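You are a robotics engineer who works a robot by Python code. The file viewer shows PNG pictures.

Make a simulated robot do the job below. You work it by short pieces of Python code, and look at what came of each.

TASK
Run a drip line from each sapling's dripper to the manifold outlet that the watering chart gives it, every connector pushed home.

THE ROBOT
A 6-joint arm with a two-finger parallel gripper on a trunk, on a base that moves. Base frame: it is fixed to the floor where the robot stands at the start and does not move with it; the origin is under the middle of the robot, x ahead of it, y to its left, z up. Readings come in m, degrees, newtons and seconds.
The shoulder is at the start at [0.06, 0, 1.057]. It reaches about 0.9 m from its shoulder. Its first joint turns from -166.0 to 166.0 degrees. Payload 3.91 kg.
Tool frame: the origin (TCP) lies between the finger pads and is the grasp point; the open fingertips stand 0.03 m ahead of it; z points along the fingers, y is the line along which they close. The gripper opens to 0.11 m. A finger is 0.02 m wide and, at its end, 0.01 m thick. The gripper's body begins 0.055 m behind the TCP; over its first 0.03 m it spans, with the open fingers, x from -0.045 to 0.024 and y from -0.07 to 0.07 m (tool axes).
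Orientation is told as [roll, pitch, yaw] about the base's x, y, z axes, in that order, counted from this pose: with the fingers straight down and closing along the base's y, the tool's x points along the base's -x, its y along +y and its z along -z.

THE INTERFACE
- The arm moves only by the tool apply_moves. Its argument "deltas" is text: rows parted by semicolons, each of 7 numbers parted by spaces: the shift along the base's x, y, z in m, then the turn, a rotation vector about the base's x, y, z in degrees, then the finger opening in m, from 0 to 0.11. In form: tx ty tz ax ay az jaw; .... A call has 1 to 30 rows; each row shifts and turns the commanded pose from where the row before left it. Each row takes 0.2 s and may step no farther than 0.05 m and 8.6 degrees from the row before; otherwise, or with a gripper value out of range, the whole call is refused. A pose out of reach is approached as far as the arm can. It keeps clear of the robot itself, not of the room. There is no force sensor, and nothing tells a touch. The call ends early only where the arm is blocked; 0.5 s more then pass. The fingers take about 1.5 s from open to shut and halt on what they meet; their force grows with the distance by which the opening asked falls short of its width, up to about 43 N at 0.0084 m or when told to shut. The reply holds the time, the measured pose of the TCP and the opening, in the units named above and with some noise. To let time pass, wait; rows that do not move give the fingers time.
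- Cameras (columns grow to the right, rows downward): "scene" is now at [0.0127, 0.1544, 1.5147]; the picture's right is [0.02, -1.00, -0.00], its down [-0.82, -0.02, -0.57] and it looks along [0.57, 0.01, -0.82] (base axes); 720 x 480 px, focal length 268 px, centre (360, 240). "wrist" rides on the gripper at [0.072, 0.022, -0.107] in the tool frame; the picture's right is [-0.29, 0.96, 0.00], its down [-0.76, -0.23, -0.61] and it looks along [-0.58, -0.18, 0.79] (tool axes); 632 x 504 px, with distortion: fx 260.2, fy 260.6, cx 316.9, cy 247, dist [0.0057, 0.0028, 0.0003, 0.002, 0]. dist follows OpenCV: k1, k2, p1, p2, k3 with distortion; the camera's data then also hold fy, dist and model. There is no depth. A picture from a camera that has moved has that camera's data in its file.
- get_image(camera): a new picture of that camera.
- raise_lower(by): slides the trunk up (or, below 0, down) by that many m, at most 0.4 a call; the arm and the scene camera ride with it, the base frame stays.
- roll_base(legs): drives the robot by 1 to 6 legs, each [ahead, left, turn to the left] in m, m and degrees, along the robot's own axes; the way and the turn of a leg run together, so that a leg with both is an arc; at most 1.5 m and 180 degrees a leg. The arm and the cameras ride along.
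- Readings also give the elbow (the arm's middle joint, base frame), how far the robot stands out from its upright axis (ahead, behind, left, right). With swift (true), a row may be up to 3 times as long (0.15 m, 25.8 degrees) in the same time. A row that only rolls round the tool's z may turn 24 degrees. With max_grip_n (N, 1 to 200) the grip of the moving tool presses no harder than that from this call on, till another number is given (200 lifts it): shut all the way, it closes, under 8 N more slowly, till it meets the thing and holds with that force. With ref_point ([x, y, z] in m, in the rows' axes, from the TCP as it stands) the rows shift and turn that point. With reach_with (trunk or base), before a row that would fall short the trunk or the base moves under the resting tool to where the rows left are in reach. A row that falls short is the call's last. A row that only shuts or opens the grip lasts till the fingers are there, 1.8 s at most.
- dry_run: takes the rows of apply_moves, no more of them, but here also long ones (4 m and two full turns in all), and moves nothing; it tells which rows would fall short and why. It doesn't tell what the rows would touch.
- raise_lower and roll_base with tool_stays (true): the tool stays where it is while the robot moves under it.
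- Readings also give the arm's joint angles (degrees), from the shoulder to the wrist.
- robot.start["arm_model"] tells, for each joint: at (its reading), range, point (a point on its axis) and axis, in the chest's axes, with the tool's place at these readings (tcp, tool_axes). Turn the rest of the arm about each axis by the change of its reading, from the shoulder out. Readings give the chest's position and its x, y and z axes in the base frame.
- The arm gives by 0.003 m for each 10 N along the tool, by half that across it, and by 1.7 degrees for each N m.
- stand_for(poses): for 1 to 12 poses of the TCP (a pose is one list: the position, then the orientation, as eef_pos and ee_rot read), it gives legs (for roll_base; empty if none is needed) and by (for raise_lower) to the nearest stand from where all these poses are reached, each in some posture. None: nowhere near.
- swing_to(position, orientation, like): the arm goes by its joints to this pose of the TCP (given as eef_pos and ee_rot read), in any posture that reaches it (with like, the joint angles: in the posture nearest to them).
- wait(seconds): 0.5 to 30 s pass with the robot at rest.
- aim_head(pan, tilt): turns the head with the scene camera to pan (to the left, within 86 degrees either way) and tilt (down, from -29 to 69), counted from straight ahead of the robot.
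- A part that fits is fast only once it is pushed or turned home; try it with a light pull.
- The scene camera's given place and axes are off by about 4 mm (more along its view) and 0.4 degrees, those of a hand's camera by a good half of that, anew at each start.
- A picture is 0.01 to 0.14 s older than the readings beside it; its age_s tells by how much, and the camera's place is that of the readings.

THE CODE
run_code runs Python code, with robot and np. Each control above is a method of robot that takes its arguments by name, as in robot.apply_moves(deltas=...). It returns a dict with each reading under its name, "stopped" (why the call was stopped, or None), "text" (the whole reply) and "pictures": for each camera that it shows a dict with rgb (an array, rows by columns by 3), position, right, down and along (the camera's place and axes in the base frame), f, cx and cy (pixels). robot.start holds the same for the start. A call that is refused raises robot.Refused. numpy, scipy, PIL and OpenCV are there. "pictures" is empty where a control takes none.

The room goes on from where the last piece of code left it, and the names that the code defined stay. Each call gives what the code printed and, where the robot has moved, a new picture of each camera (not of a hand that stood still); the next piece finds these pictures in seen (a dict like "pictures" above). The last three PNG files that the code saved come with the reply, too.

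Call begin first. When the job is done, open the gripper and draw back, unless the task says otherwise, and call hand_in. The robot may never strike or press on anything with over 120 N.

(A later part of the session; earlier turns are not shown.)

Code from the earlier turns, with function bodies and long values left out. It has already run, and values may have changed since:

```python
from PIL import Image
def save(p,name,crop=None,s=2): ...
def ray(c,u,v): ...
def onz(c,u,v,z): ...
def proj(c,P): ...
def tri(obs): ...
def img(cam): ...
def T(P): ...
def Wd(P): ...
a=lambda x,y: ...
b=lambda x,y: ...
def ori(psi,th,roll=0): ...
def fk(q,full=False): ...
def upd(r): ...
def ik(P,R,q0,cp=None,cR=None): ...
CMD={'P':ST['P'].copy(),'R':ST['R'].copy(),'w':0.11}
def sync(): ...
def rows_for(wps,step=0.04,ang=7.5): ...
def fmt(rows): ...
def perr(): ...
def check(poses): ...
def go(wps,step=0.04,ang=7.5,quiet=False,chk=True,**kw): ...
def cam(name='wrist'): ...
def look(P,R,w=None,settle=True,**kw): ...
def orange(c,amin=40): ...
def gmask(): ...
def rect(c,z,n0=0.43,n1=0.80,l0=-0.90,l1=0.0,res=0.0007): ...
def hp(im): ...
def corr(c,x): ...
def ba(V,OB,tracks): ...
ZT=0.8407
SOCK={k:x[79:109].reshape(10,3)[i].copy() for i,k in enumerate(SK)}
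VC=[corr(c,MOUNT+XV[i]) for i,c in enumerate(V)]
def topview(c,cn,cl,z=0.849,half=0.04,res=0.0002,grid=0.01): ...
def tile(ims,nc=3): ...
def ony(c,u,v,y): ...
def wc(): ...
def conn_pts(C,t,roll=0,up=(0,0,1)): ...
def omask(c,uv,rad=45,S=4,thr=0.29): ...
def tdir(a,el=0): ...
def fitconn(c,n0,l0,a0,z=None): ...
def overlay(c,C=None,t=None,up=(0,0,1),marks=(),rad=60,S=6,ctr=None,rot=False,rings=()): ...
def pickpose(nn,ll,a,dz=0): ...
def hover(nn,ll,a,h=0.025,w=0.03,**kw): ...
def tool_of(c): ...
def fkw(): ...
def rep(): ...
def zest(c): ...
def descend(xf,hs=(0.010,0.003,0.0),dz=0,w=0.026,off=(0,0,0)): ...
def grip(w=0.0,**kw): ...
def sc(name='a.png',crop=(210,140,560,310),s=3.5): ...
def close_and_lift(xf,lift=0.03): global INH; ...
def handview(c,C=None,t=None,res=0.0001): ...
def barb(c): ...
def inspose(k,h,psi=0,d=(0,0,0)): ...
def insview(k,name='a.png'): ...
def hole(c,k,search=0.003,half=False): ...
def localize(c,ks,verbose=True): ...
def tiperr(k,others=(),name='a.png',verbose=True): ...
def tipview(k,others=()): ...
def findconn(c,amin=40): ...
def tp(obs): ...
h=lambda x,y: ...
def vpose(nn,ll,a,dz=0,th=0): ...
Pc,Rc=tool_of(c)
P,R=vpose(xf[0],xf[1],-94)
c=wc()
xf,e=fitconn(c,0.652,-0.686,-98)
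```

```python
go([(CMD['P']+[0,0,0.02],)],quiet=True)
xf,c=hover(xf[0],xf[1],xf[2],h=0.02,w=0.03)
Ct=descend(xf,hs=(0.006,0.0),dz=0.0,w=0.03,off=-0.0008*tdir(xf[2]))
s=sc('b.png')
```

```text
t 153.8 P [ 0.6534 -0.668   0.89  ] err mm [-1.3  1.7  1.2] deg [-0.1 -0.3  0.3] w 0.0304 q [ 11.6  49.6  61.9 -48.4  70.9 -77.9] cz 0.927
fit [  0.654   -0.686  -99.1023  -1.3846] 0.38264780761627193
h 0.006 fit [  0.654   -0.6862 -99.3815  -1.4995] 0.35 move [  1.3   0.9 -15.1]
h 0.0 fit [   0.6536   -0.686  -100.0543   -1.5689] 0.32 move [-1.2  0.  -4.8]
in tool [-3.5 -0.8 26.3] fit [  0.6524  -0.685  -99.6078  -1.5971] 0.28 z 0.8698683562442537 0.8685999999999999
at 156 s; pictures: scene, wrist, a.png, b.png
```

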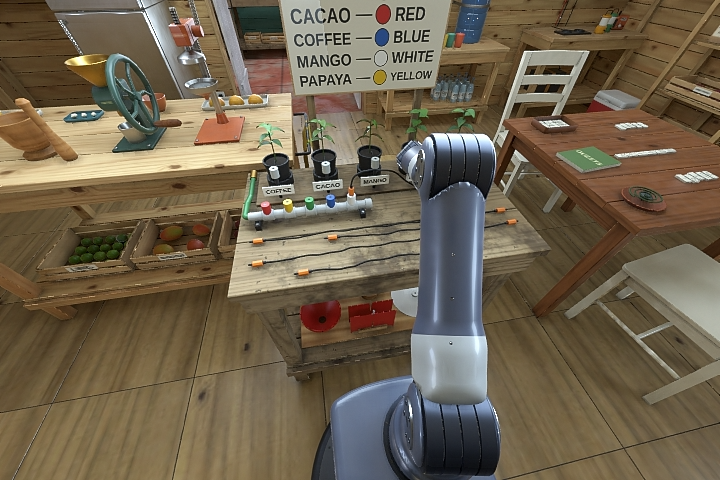

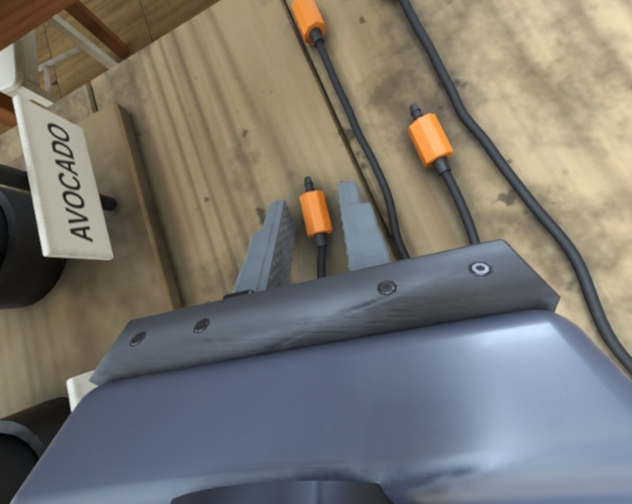

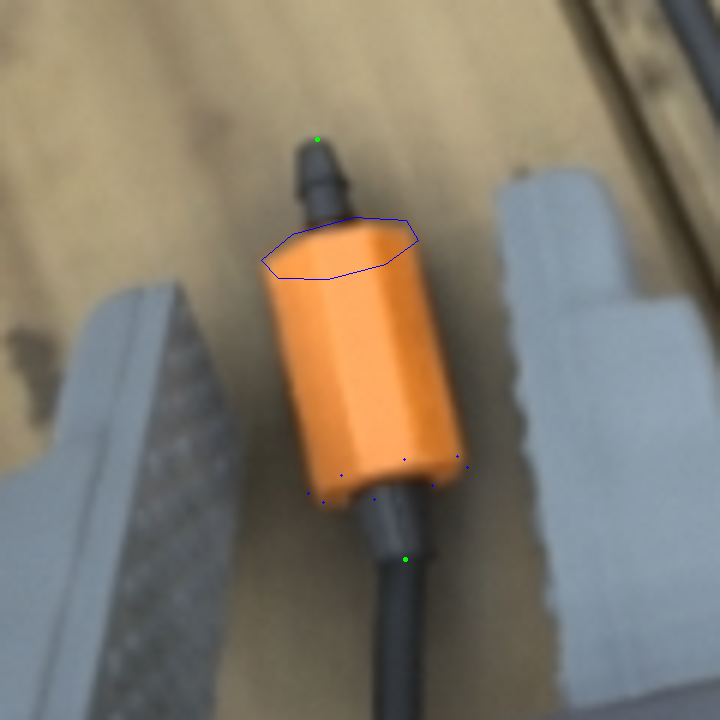

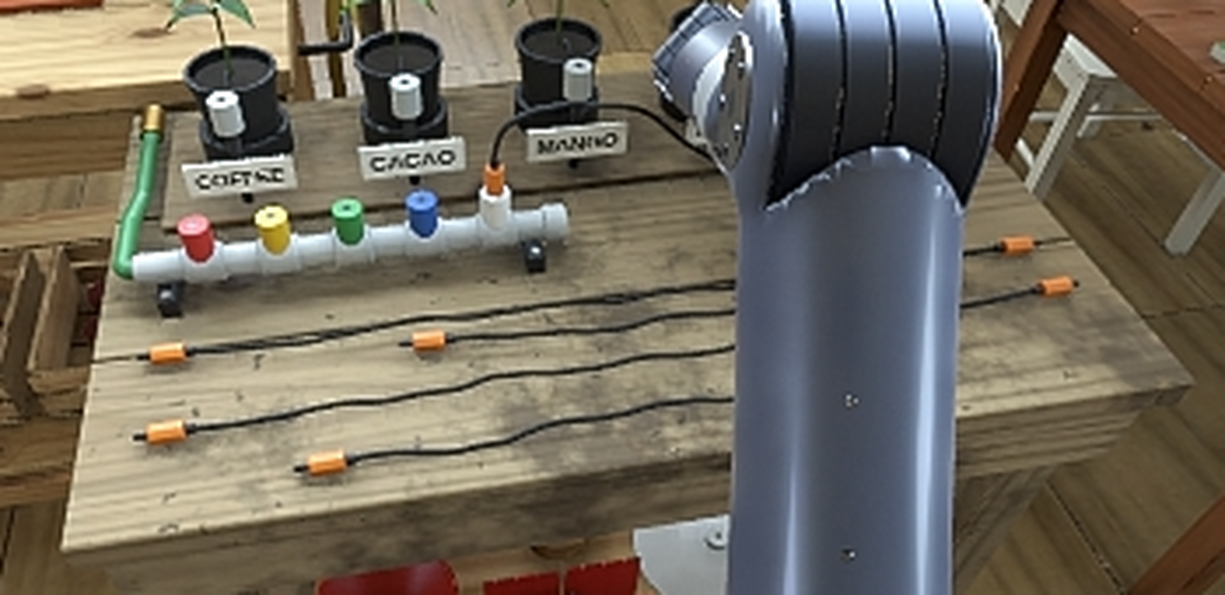

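```python
close_and_lift(xf)
def calib_inh():
    b_=barb(INH['c2']);print(b_)
    INH['C']=INH['C']+INH['t']*(b_['tip']-24.3)/1000;INH['C'][1]+=b_['y']/1000;print(INH['C'],INH['t'])
calib_inh()
P,R=inspose('d3',0.03,psi=30)
rows,poses=rows_for([([0.66,-0.62,0.98],ori(75,-25)),([0.70,-0.53,1.04],ori(45,25)),(P+[-0.02,-0.012,0.01],R),(P,R)],0.02,6)
print(np.round(check(poses)[::3],1))
```

```text
in tool [-3.3 -0.8 26.5]
t 156.5 P [ 0.6539 -0.6687  0.8685] err mm [-0.8  0.2 -0.4] deg [-0.3  0.  -0.1] w 0.014 q [ 11.5  52.6  60.2 -48.1  72.6 -74.6] cz 0.927
t 158.0 P [ 0.6539 -0.6688  0.8998] err mm [-0.8  0.   0.9] deg [-0.1  0.  -0.1] w 0.014 q [ 11.6  50.3  58.8 -47.2  75.1 -77.6] cz 0.927
{'y': np.float64(-0.08), 'w': [np.float64(5.0), np.float64(5.1), np.float64(4.8), np.float64(4.5)], 'tip': np.float64(24.2), 'front': np.float64(14.4), 'rear': np.float64(-11.3)}
[-0.0034 -0.0001  0.0264] [0.7045 0.     0.7097]
[[ 11.7  49.2  55.9 -42.2  77.6 -80.7   0.    5. ]
 [ 12.2  46.6  47.7 -29.   86.9 -86.3   0.    4.2]
 [ 13.9  46.   40.8 -15.3  92.9 -83.5   0.    4.8]
 [ 16.   44.9  38.4  -0.8  93.4 -76.    0.    4.8]
 [ 18.   42.6  40.5  13.3  89.4 -68.3   0.    4.6]
 [ 18.5  39.1  47.3  25.2  79.1 -62.2   0.    5.3]
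 [ 16.1  35.8  56.8  33.6  62.1 -58.4   0.    5.8]
 [ 13.2  38.   56.6  35.9  55.2 -55.9   0.    1.6]]
at 158 s; pictures: scene, wrist, a.png
```

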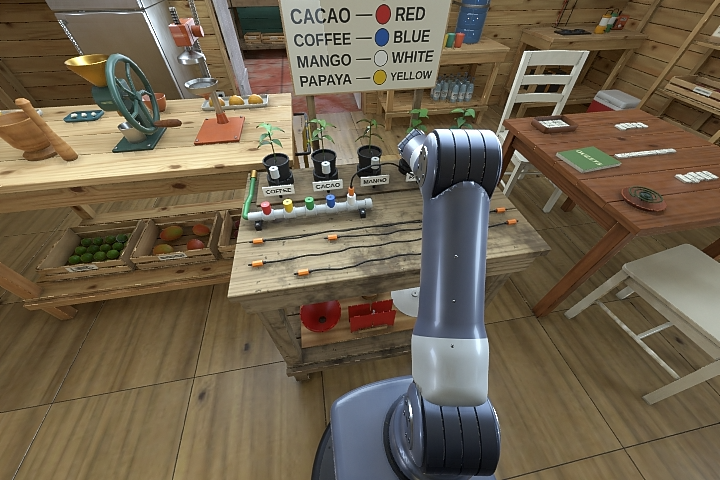

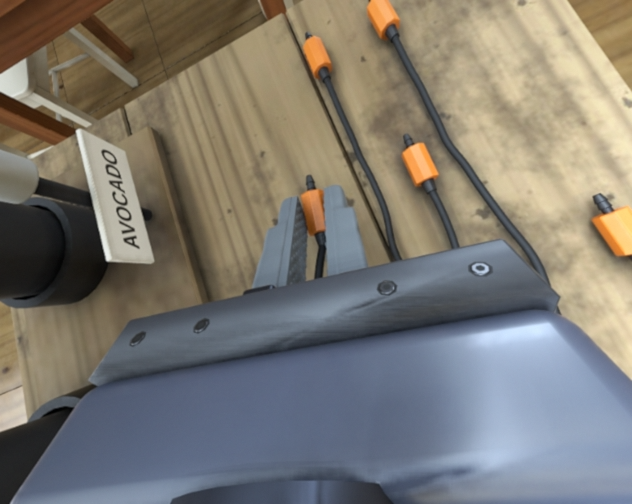

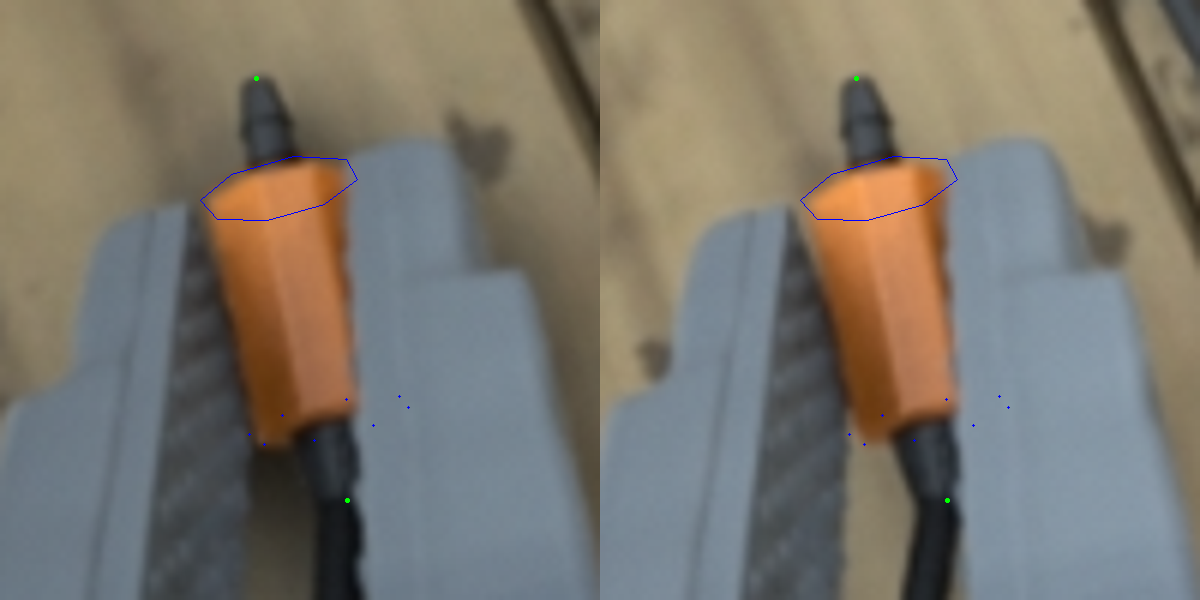

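```python
go([([0.66,-0.62,0.98],ori(75,-25)),([0.70,-0.53,1.04],ori(45,25))],0.02,6)
s=sc('b.png',(210,80,560,260))
go([(P+[-0.02,-0.012,0.01],R),(P,R)],0.015,6);upd(robot.wait(seconds=0.5))
e,c,_=tiperr('d3',['d2','d4']);print(barb(c))
```

```text
t 161.5 P [ 0.7008 -0.5304  1.0406] err mm [ 0.8 -0.4  0.6] deg [ 0.2  0.2 -0.4] w 0.014 q [ 19.1  40.3  44.1  22.5  84.6 -63.5] cz 0.927
t 163.5 P [ 0.761  -0.4591  1.0285] err mm [-1.6  1.  -0.8] deg [-0.   0.2 -0.6] w 0.014 q [ 13.   37.4  57.6  35.6  54.6 -55.4] cz 0.927
   d3 [296.7 133.3] 179 [0.8 0.6]
   d2 [473.6 130.9] 207 [1.2 2.6]
tip-sock [-1.3  1.  28.9] axis [-0.001  0.002 -1.   ]
{'y': np.float64(-0.05), 'w': [np.float64(4.9), np.float64(4.9), np.float64(4.7), np.float64(4.2)], 'tip': np.float64(24.2), 'front': np.float64(14.2), 'rear': np.float64(-11.9)}
at 164 s; pictures: scene, wrist, b.png, a.png
```

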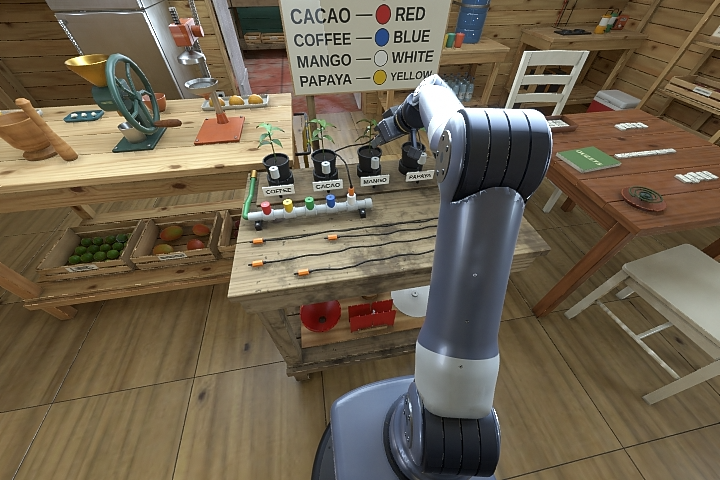

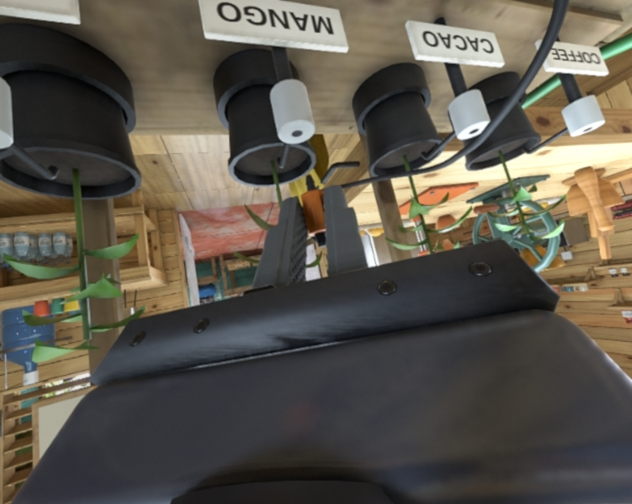

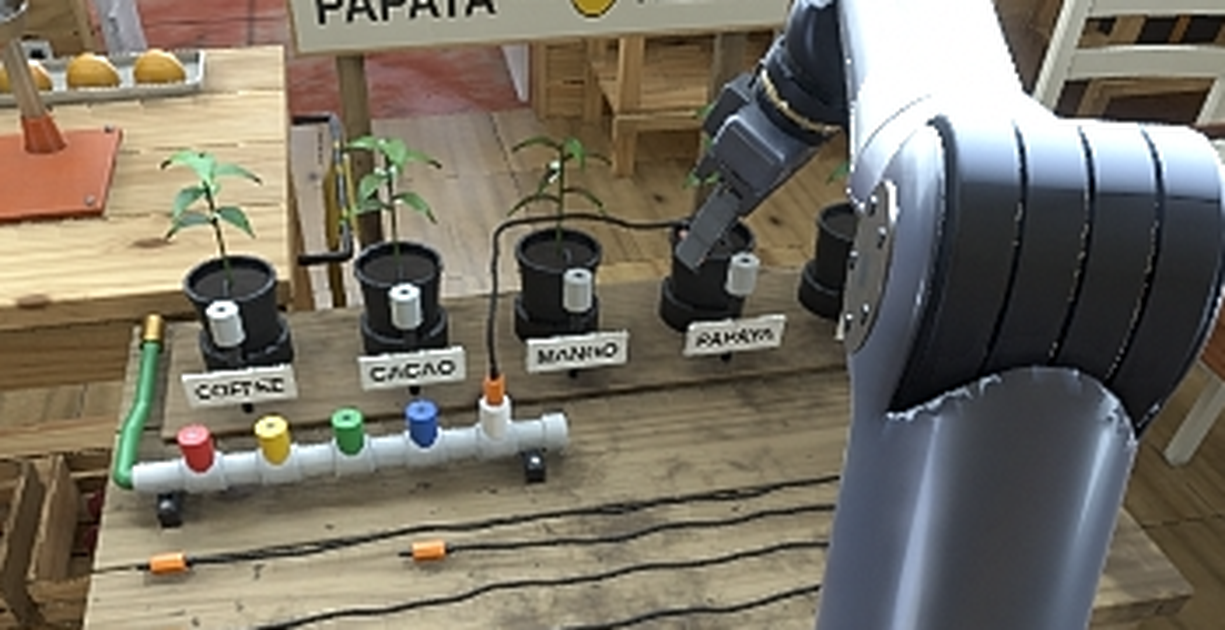

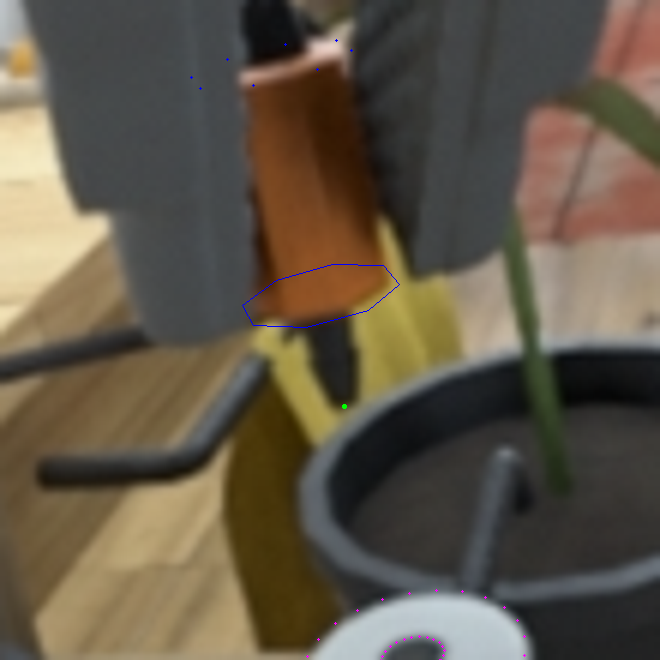

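```python
s=sc('b.png',(250,90,450,230),6)
def align(k,others,hs=(0.010,0.004,0.002),tol=0.0007):
    e,c,ov=tiperr(k,others,None,False)
    for h_ in hs:
        g=0.8 if h_<0.003 else 1
        go([(CMD['P']+[-g*e[0],-g*e[1],h_-e[2]],)],step=0.006,chk=False,quiet=True);upd(robot.wait(seconds=0.5))
        e,c,ov=tiperr(k,others,None,False)
    Image.fromarray(ov).save('a.png');return e
e=align('d3',['d2','d4'])
```

```text
tip-sock [-1.4  1.  28.9] axis [-0.001  0.001 -1.   ]
tip-sock [ 1.1  0.1 11.6] axis [-0.003  0.001 -1.   ]
tip-sock [ 1.1 -0.2  3.9] axis [-0.001 -0.001 -1.   ]
tip-sock [-0.2  0.1  2.1] axis [-0.004  0.    -1.   ]
at 168 s; pictures: scene, wrist, b.png, a.png
```

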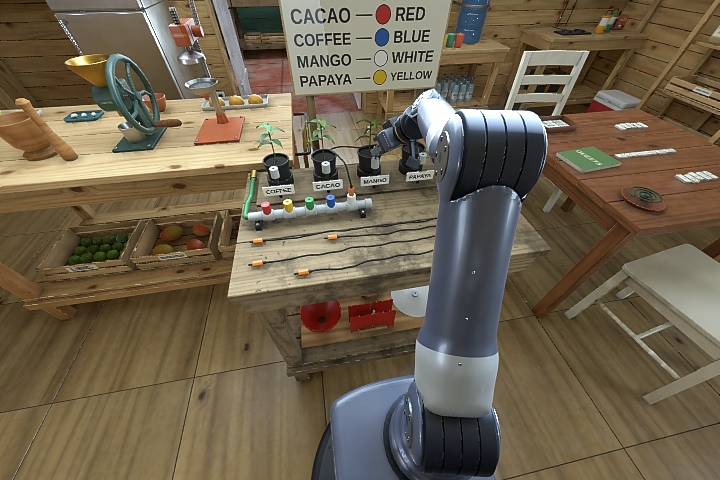

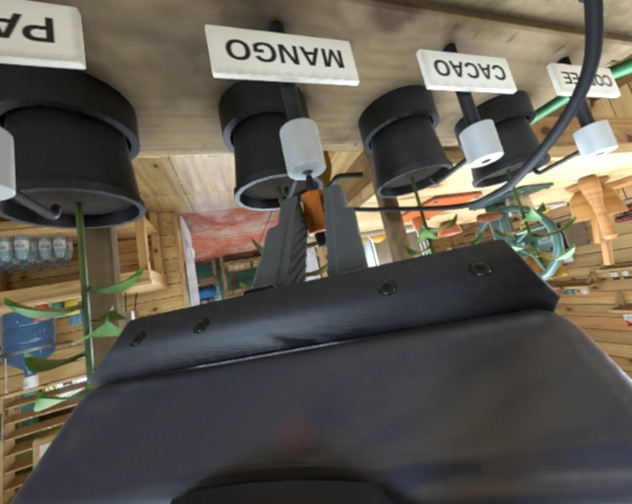

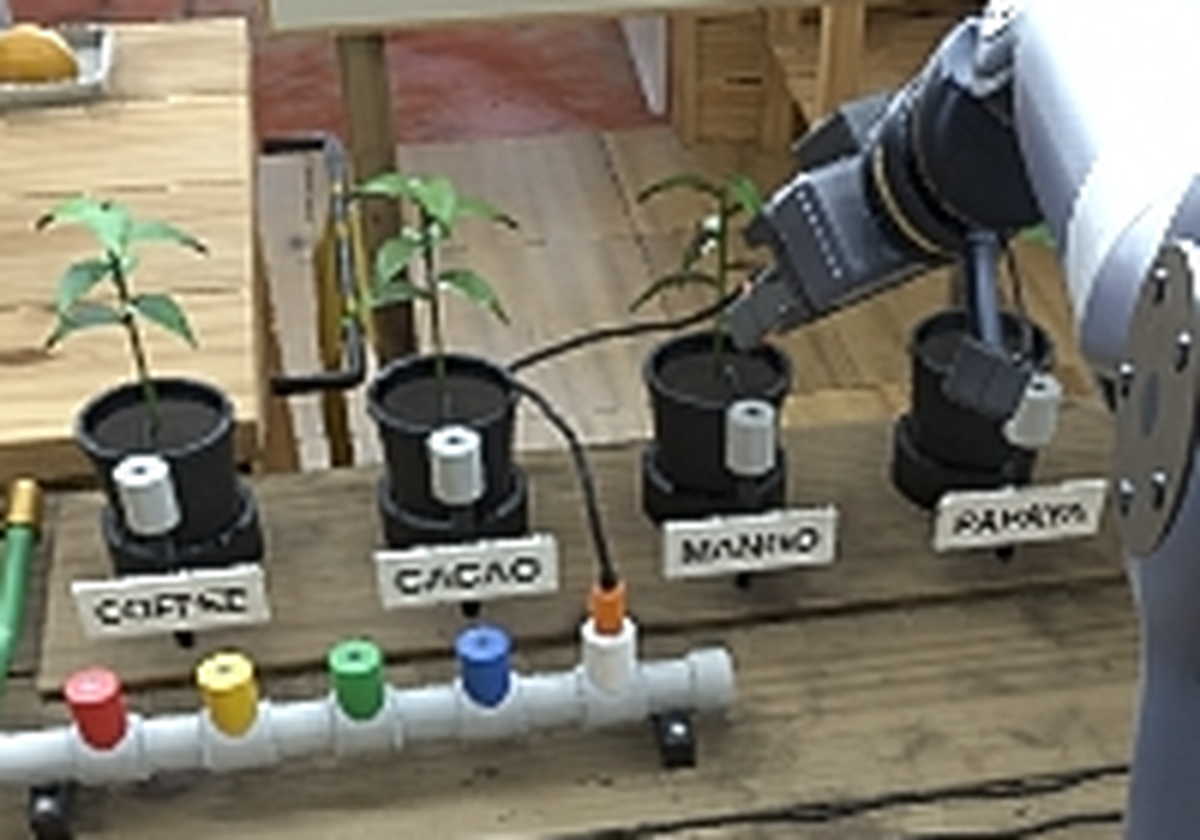

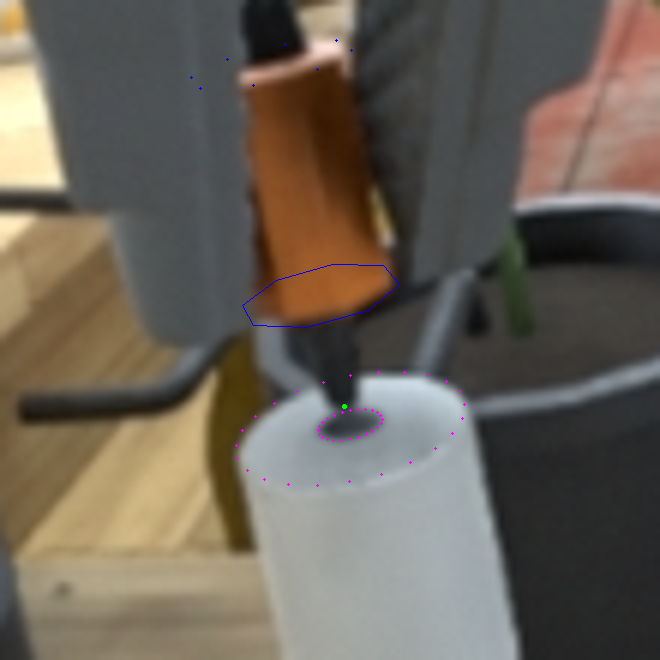

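```python
def hd():
    z=CMD['R'][:,2].copy();z[2]=0;return z/np.linalg.norm(z)
def pushsteps(k,steps,name='a.png'):
    os_=[]
    for fw,dz in steps:
        go([(CMD['P']+hd()*fw/1000+[0,0,dz/1000],)],step=0.002,chk=False,quiet=True);upd(robot.wait(seconds=0.5))
        os_.append(tipview(k))
    Image.fromarray(tile(os_,min(3,len(os_)))).save(name)
pushsteps('d3',[(0,-3.5),(0.3,-3)])
```

```text
tip-sock [ 0.1 -0.4 -1.5] eef [ 0.3 -0.8 -1.6] arm err [0.9 0.3 0.4] [-0.   0.2 -0.6]
tip-sock [ 1.3 -1.  -3.4] eef [ 1.4 -0.1 -1.7] arm err [1.6 0.6 3.1] [ 0.3 -0.2 -0.3]
at 170 s; pictures: scene, wrist, a.png
```

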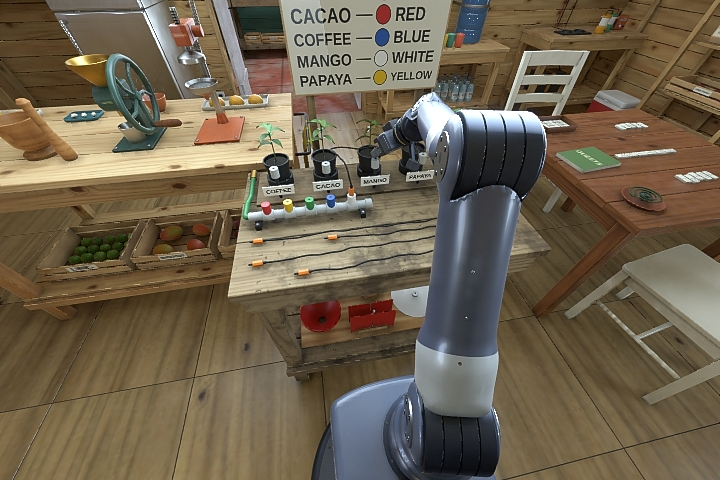

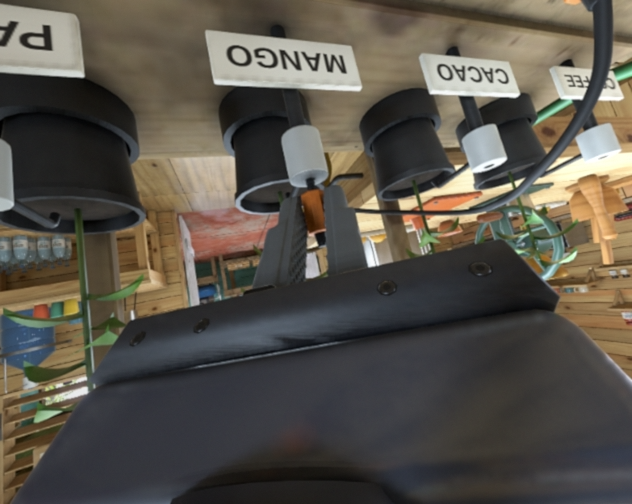

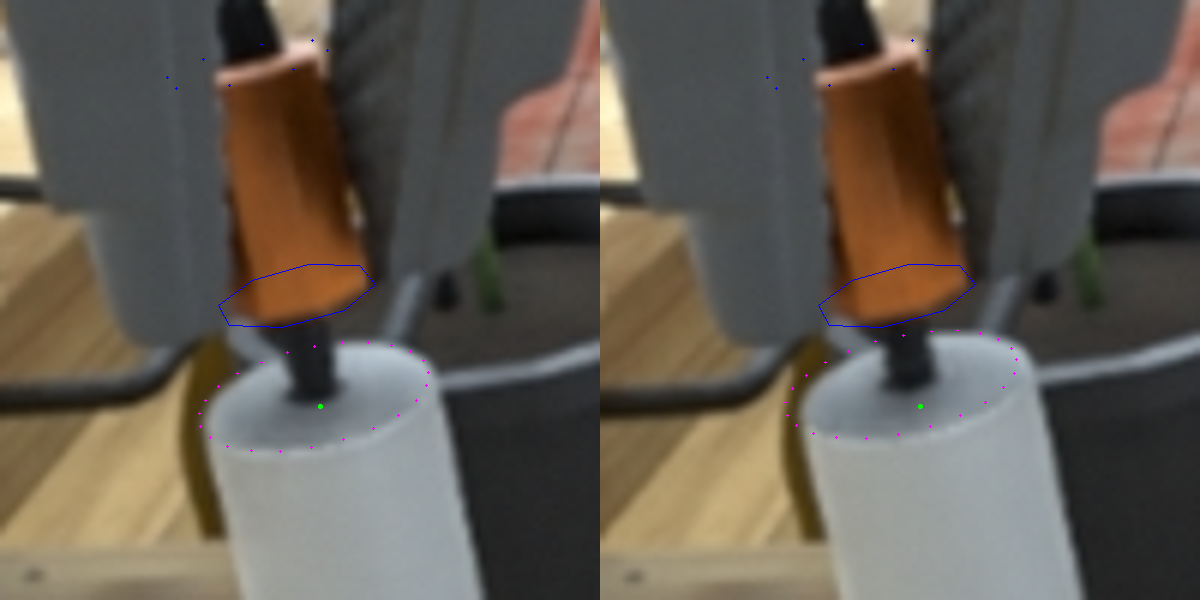

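```python
pushsteps('d3',[(0.2,-4),(0.6,-4),(0.6,-3),(0.5,-2.5),(0.5,-2)])
```

```text
tip-sock [ 0.5 -1.2 -5. ] eef [ 0.8 -0.4 -5.3] arm err [0.6 0.2 3.4] [ 0.3 -0.4 -0.5]
tip-sock [ 0.4 -1.6 -8. ] eef [ 0.8 -0.4 -8. ] arm err [-0.   0.   4.7] [ 0.2 -0.5 -0.5]
tip-sock [ 1.  -1.1 -9.5] eef [ 1.2  0.6 -9.4] arm err [-0.2  0.7  6.3] [ 0.3 -0.5 -0.5]
tip-sock [  0.9  -0.7 -11.4] eef [  1.6   0.9 -12.8] arm err [-0.1  0.8  5.4] [ 0.2 -0.5 -0.7]
tip-sock [  1.5  -1.  -12.8] eef [  1.5   0.3 -11.8] arm err [-0.7  0.1  8.4] [ 0.1 -0.5 -0.8]
at 176 s; pictures: scene, wrist, a.png
```

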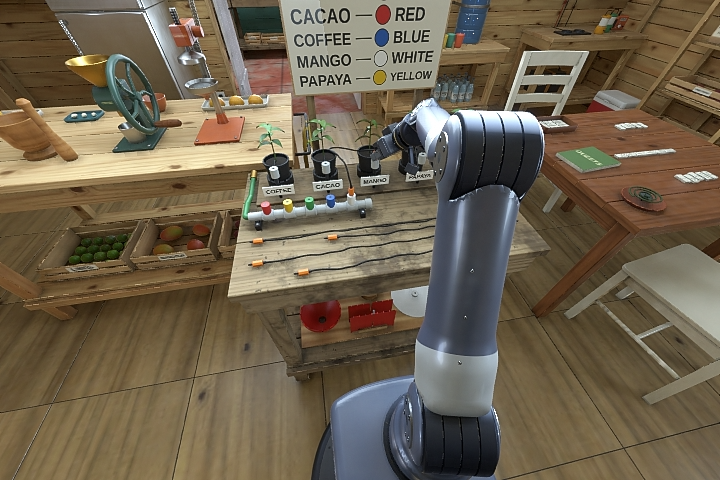

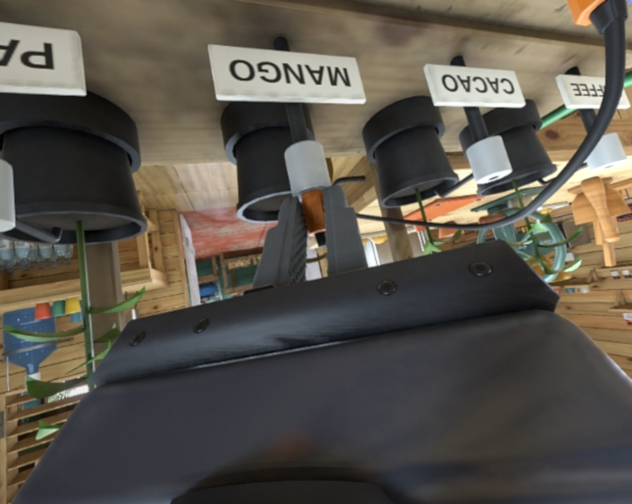

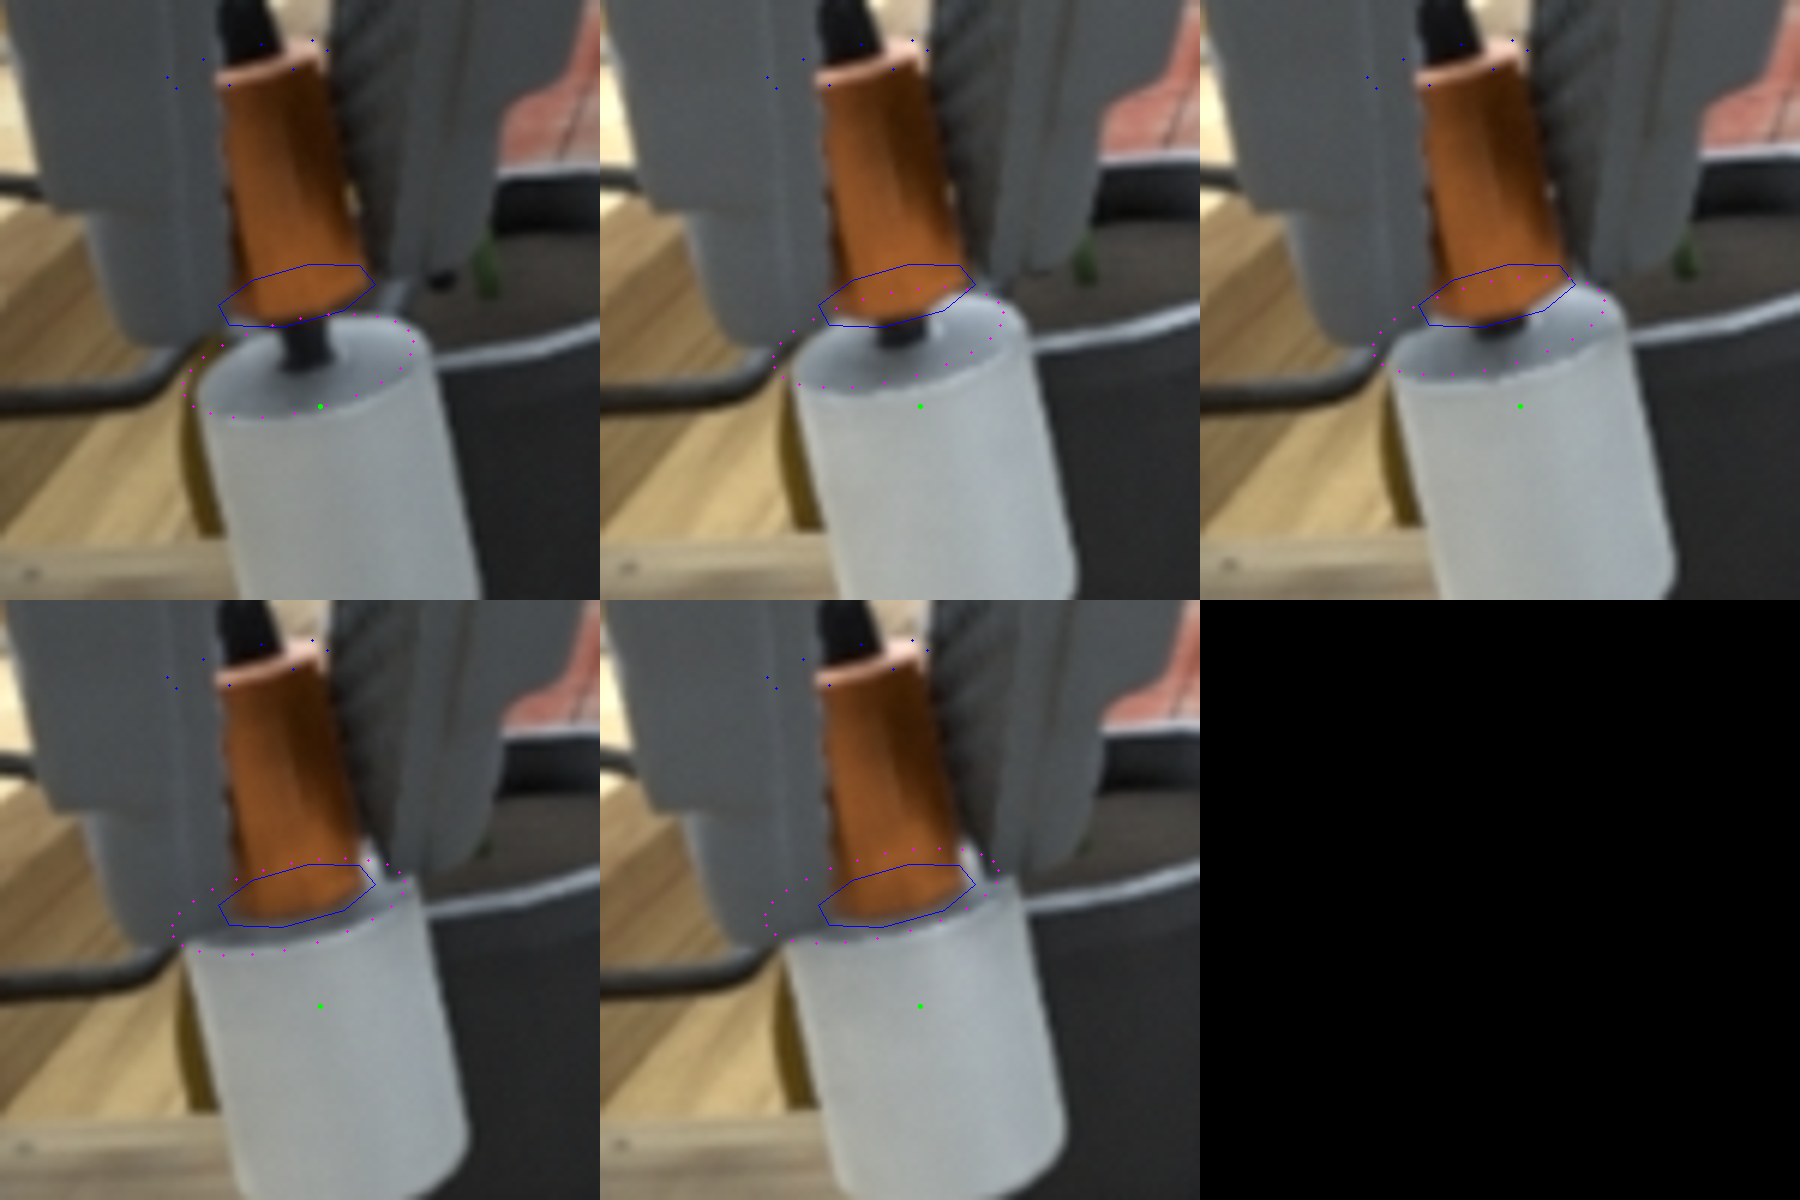

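```python
def finish(k,extra=1.5,back=0.035,w=0.032):
    if extra: go([(CMD['P']+hd()*0.0003+[0,0,-extra/1000],)],chk=False,quiet=True);upd(robot.wait(seconds=0.5))
    o=[tipview(k)]
    ez=perr()[0][2]-0.5
    for fw,dz in ((-0.28*ez,ez),(-0.6,3.0),(0.6,-4.5)):
        go([(CMD['P']+hd()*fw/1000+[0,0,dz/1000],)],step=0.003,chk=False,quiet=True);upd(robot.wait(seconds=0.5))
        o.append(tipview(k))
    grip(w,quiet=True)
    go([(CMD['P']-hd()*back+[0,0,0.006],)],step=0.01);upd(robot.wait(seconds=0.5))
    c=wc();o3=overlay(c,SOCK[k]+[0,0,0.012],[0,0,-1],up=(1,0,0),rad=50,rot=True)
    Image.fromarray(tile([o[0],o[2],o3],3)).save('a.png')
finish('d3')
s=sc('b.png',(250,90,450,230),6)
```

```text
tip-sock [  1.5  -0.9 -12.9] eef [  1.5   0.3 -11.8] arm err [-1.  -0.2  9.9] [ 0.2 -0.6 -0.6]
tip-sock [  0.9   0.  -12.8] eef [  1.4   0.4 -11.9] arm err [1.7 1.3 0.7] [ 0.   0.1 -0.6]
tip-sock [  0.9   0.  -12.8] eef [  1.4   0.3 -11.8] arm err [ 2.2  1.6 -2.2] [-0.1  0.2 -0.6]
tip-sock [  1.5  -0.7 -13.8] eef [  1.4   0.3 -11.8] arm err [1.5 1.1 2.1] [ 0.1 -0.2 -0.5]
t 182.8 P [ 0.7314 -0.4779  0.9928] err mm [-0.6  0.5  1.5] deg [ 0.3  0.2 -0.6] w 0.0322 q [ 15.9  35.1  67.5  40.6  50.5 -64. ] cz 0.927
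at 183 s; pictures: scene, wrist, a.png, b.png
```

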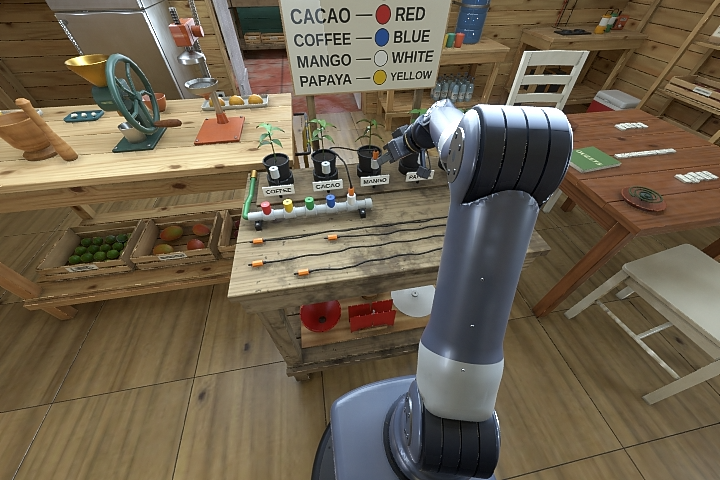

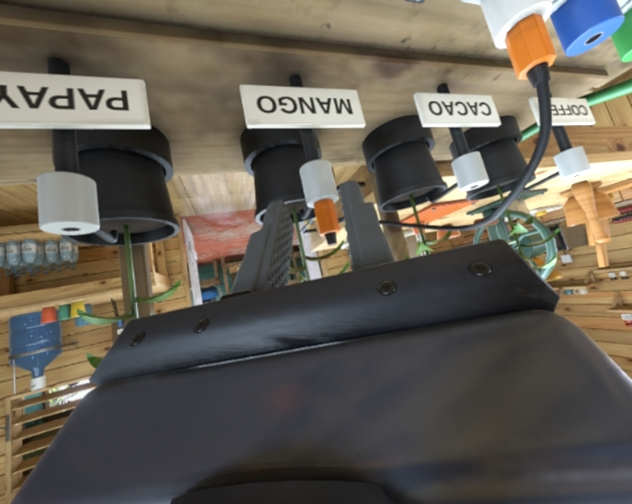

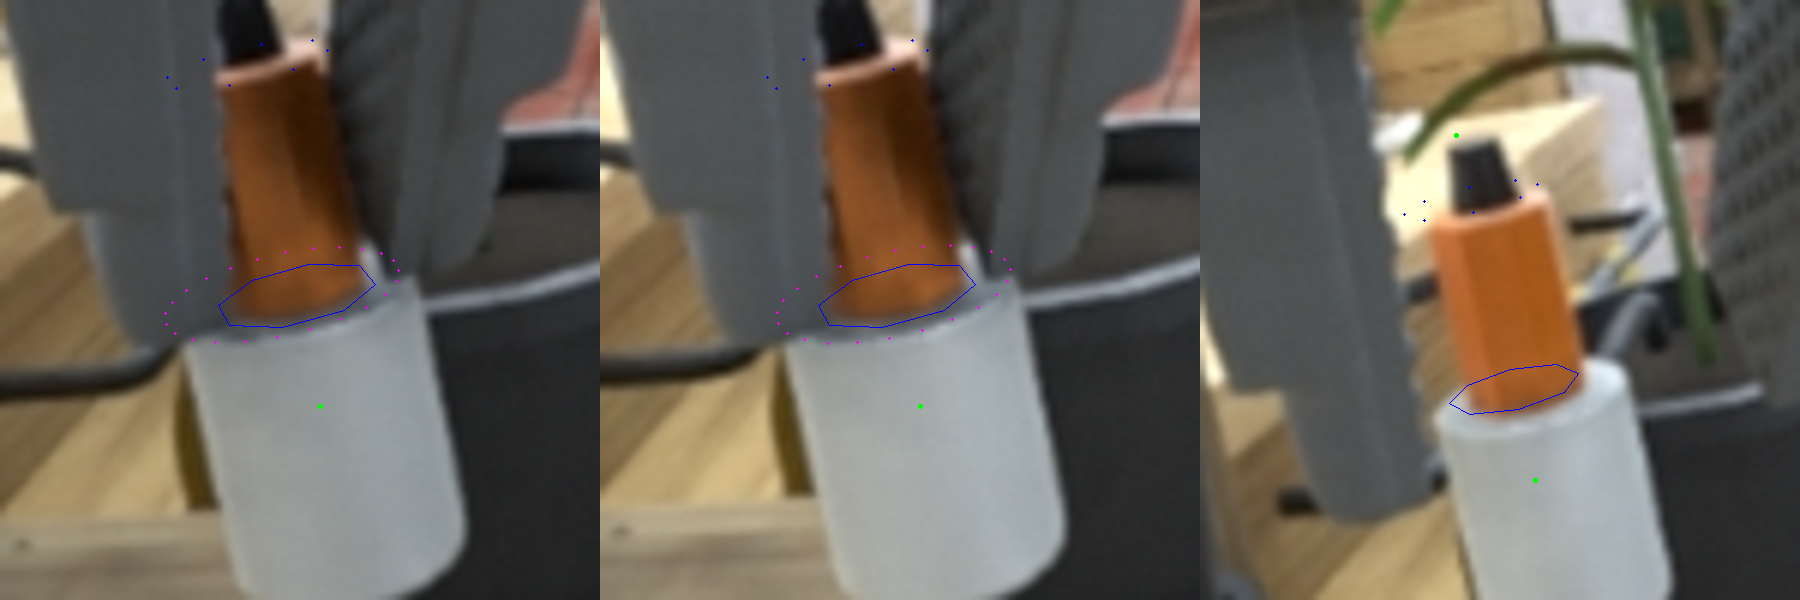

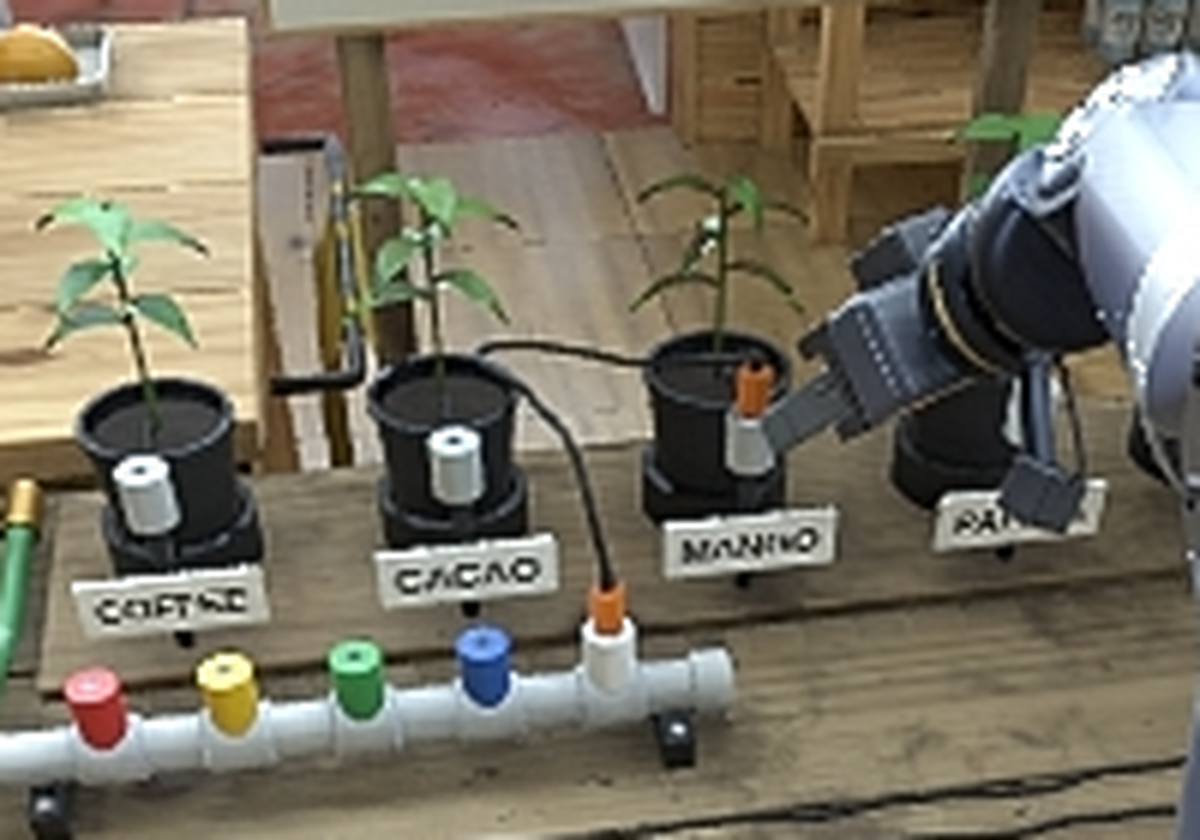

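```python
go([(CMD['P']-hd()*0.02+[0,0,0.05],),([0.73,-0.42,1.09],ori(0,30),0.09)]);upd(robot.wait(seconds=0.5))
c=wc();save(np.rot90(c['rgb'][:330],2).copy(),'a.png',None,2.2)
Image.fromarray(overlay(c,ctr=SOCK['d3']+[0,0.01,0.025],rad=60,rot=True)).save('b.png')
```

```text
t 185.2 P [ 0.7316 -0.4197  1.0898] err mm [ 1.6  0.3 -0.2] deg [-0.2  0.4 -0.7] w 0.0903 q [ 0.8 33.1 48.2 -0.2 69.   0. ] cz 0.926
at 186 s; pictures: scene, wrist, a.png, b.png
```

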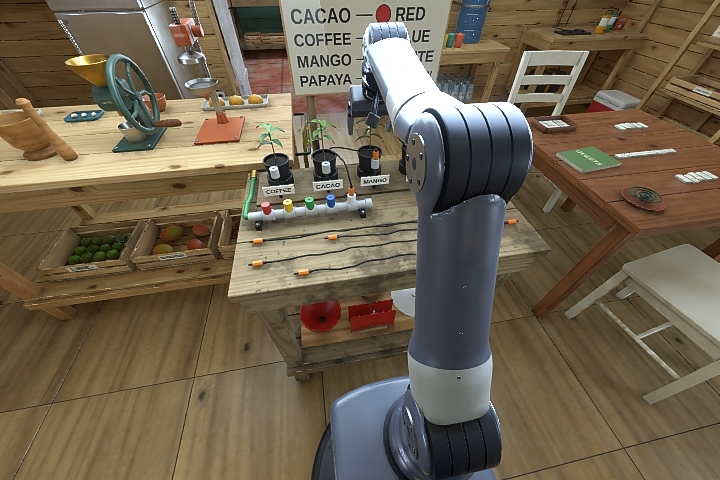

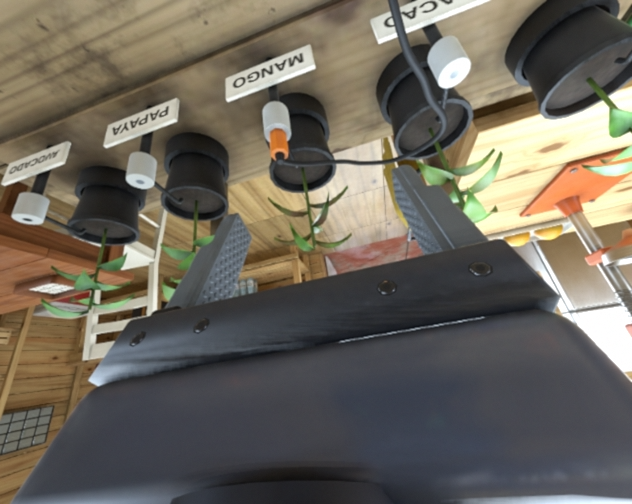

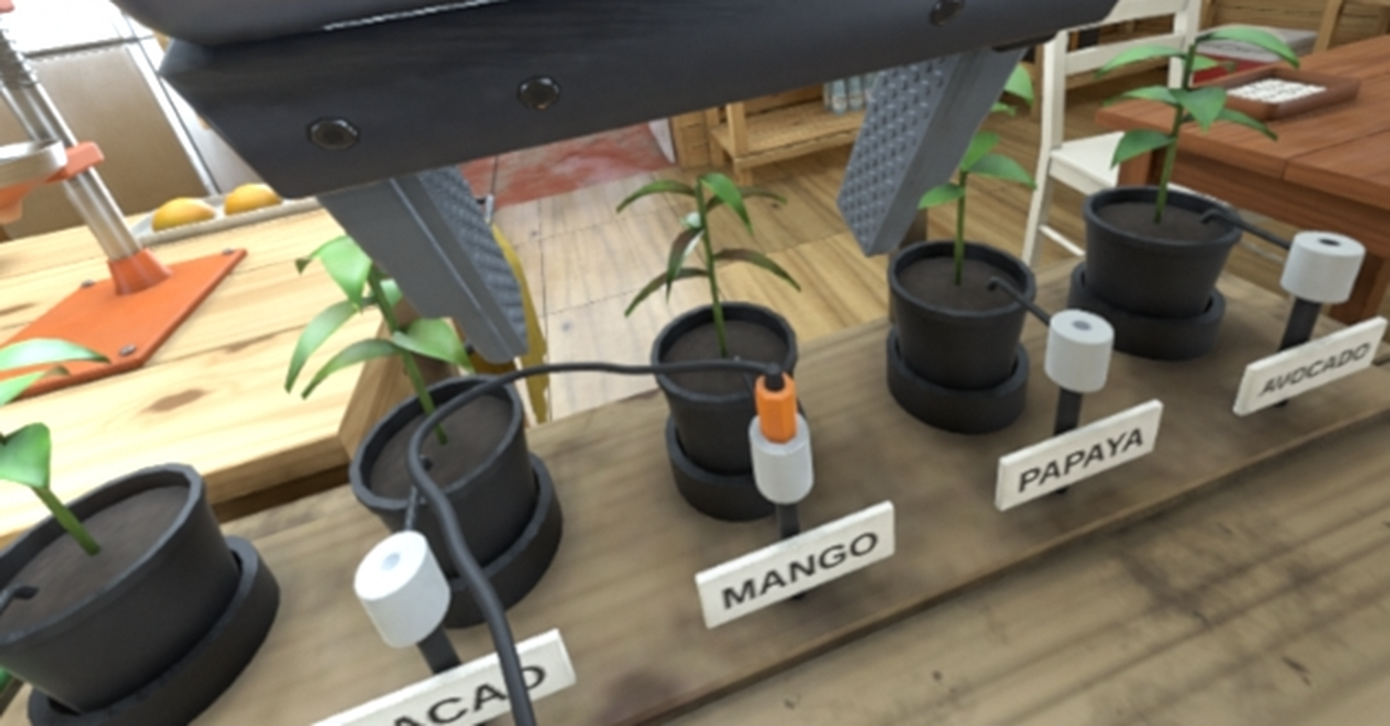

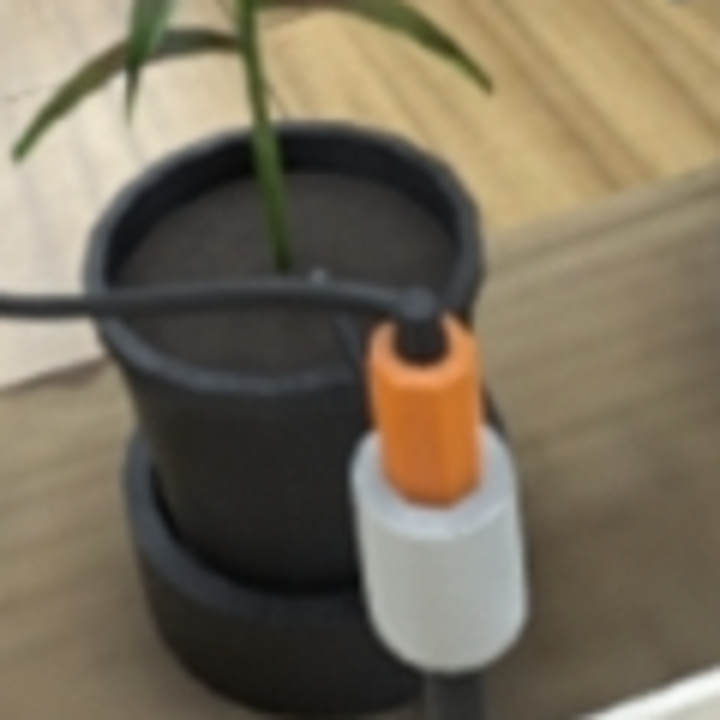

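```python
go([([0.60,-0.40,1.08],ori(-20,10),0.03),([0.57,-0.33,1.0],ori(-88,-45))])
xf,c=hover(0.585,-0.292,89,h=0.02,w=0.028)
Ct=descend(xf,hs=(0.006,0.0),dz=0.0,w=0.028,off=-0.0015*tdir(xf[2]))
```

```text
t 189.3 P [ 0.5688 -0.3309  1.0008] err mm [-1.2 -0.9  0.8] deg [ 0.2  0.4 -0.3] w 0.0308 q [ 8.  27.9 77.2 44.5 86.3 72.8] cz 0.926
t 191.6 P [ 0.5857 -0.3084  0.8907] err mm [ 1.  -0.4  1.9] deg [ 0.2  0.4 -0.2] w 0.0275 q [ 5.2 36.9 84.4 48.4 71.4 64.6] cz 0.926
fit [ 0.5856 -0.2901 87.9902 -1.6996] 0.37674569554531573
h 0.006 fit [ 0.5854 -0.2898 87.006  -1.9518] 0.61 move [ -1.   -0.1 -16. ]
h 0.0 fit [ 0.5848 -0.2908 88.2972 -1.866 ] 0.45 move [ 0.3 -1.  -5.2]
in tool [-2.3  0.4 26.3] fit [ 0.5851 -0.2915 88.4732 -2.1098] 0.42 z 0.8684423321862484 0.8682999999999998
at 194 s; pictures: scene, wrist, a.png
```

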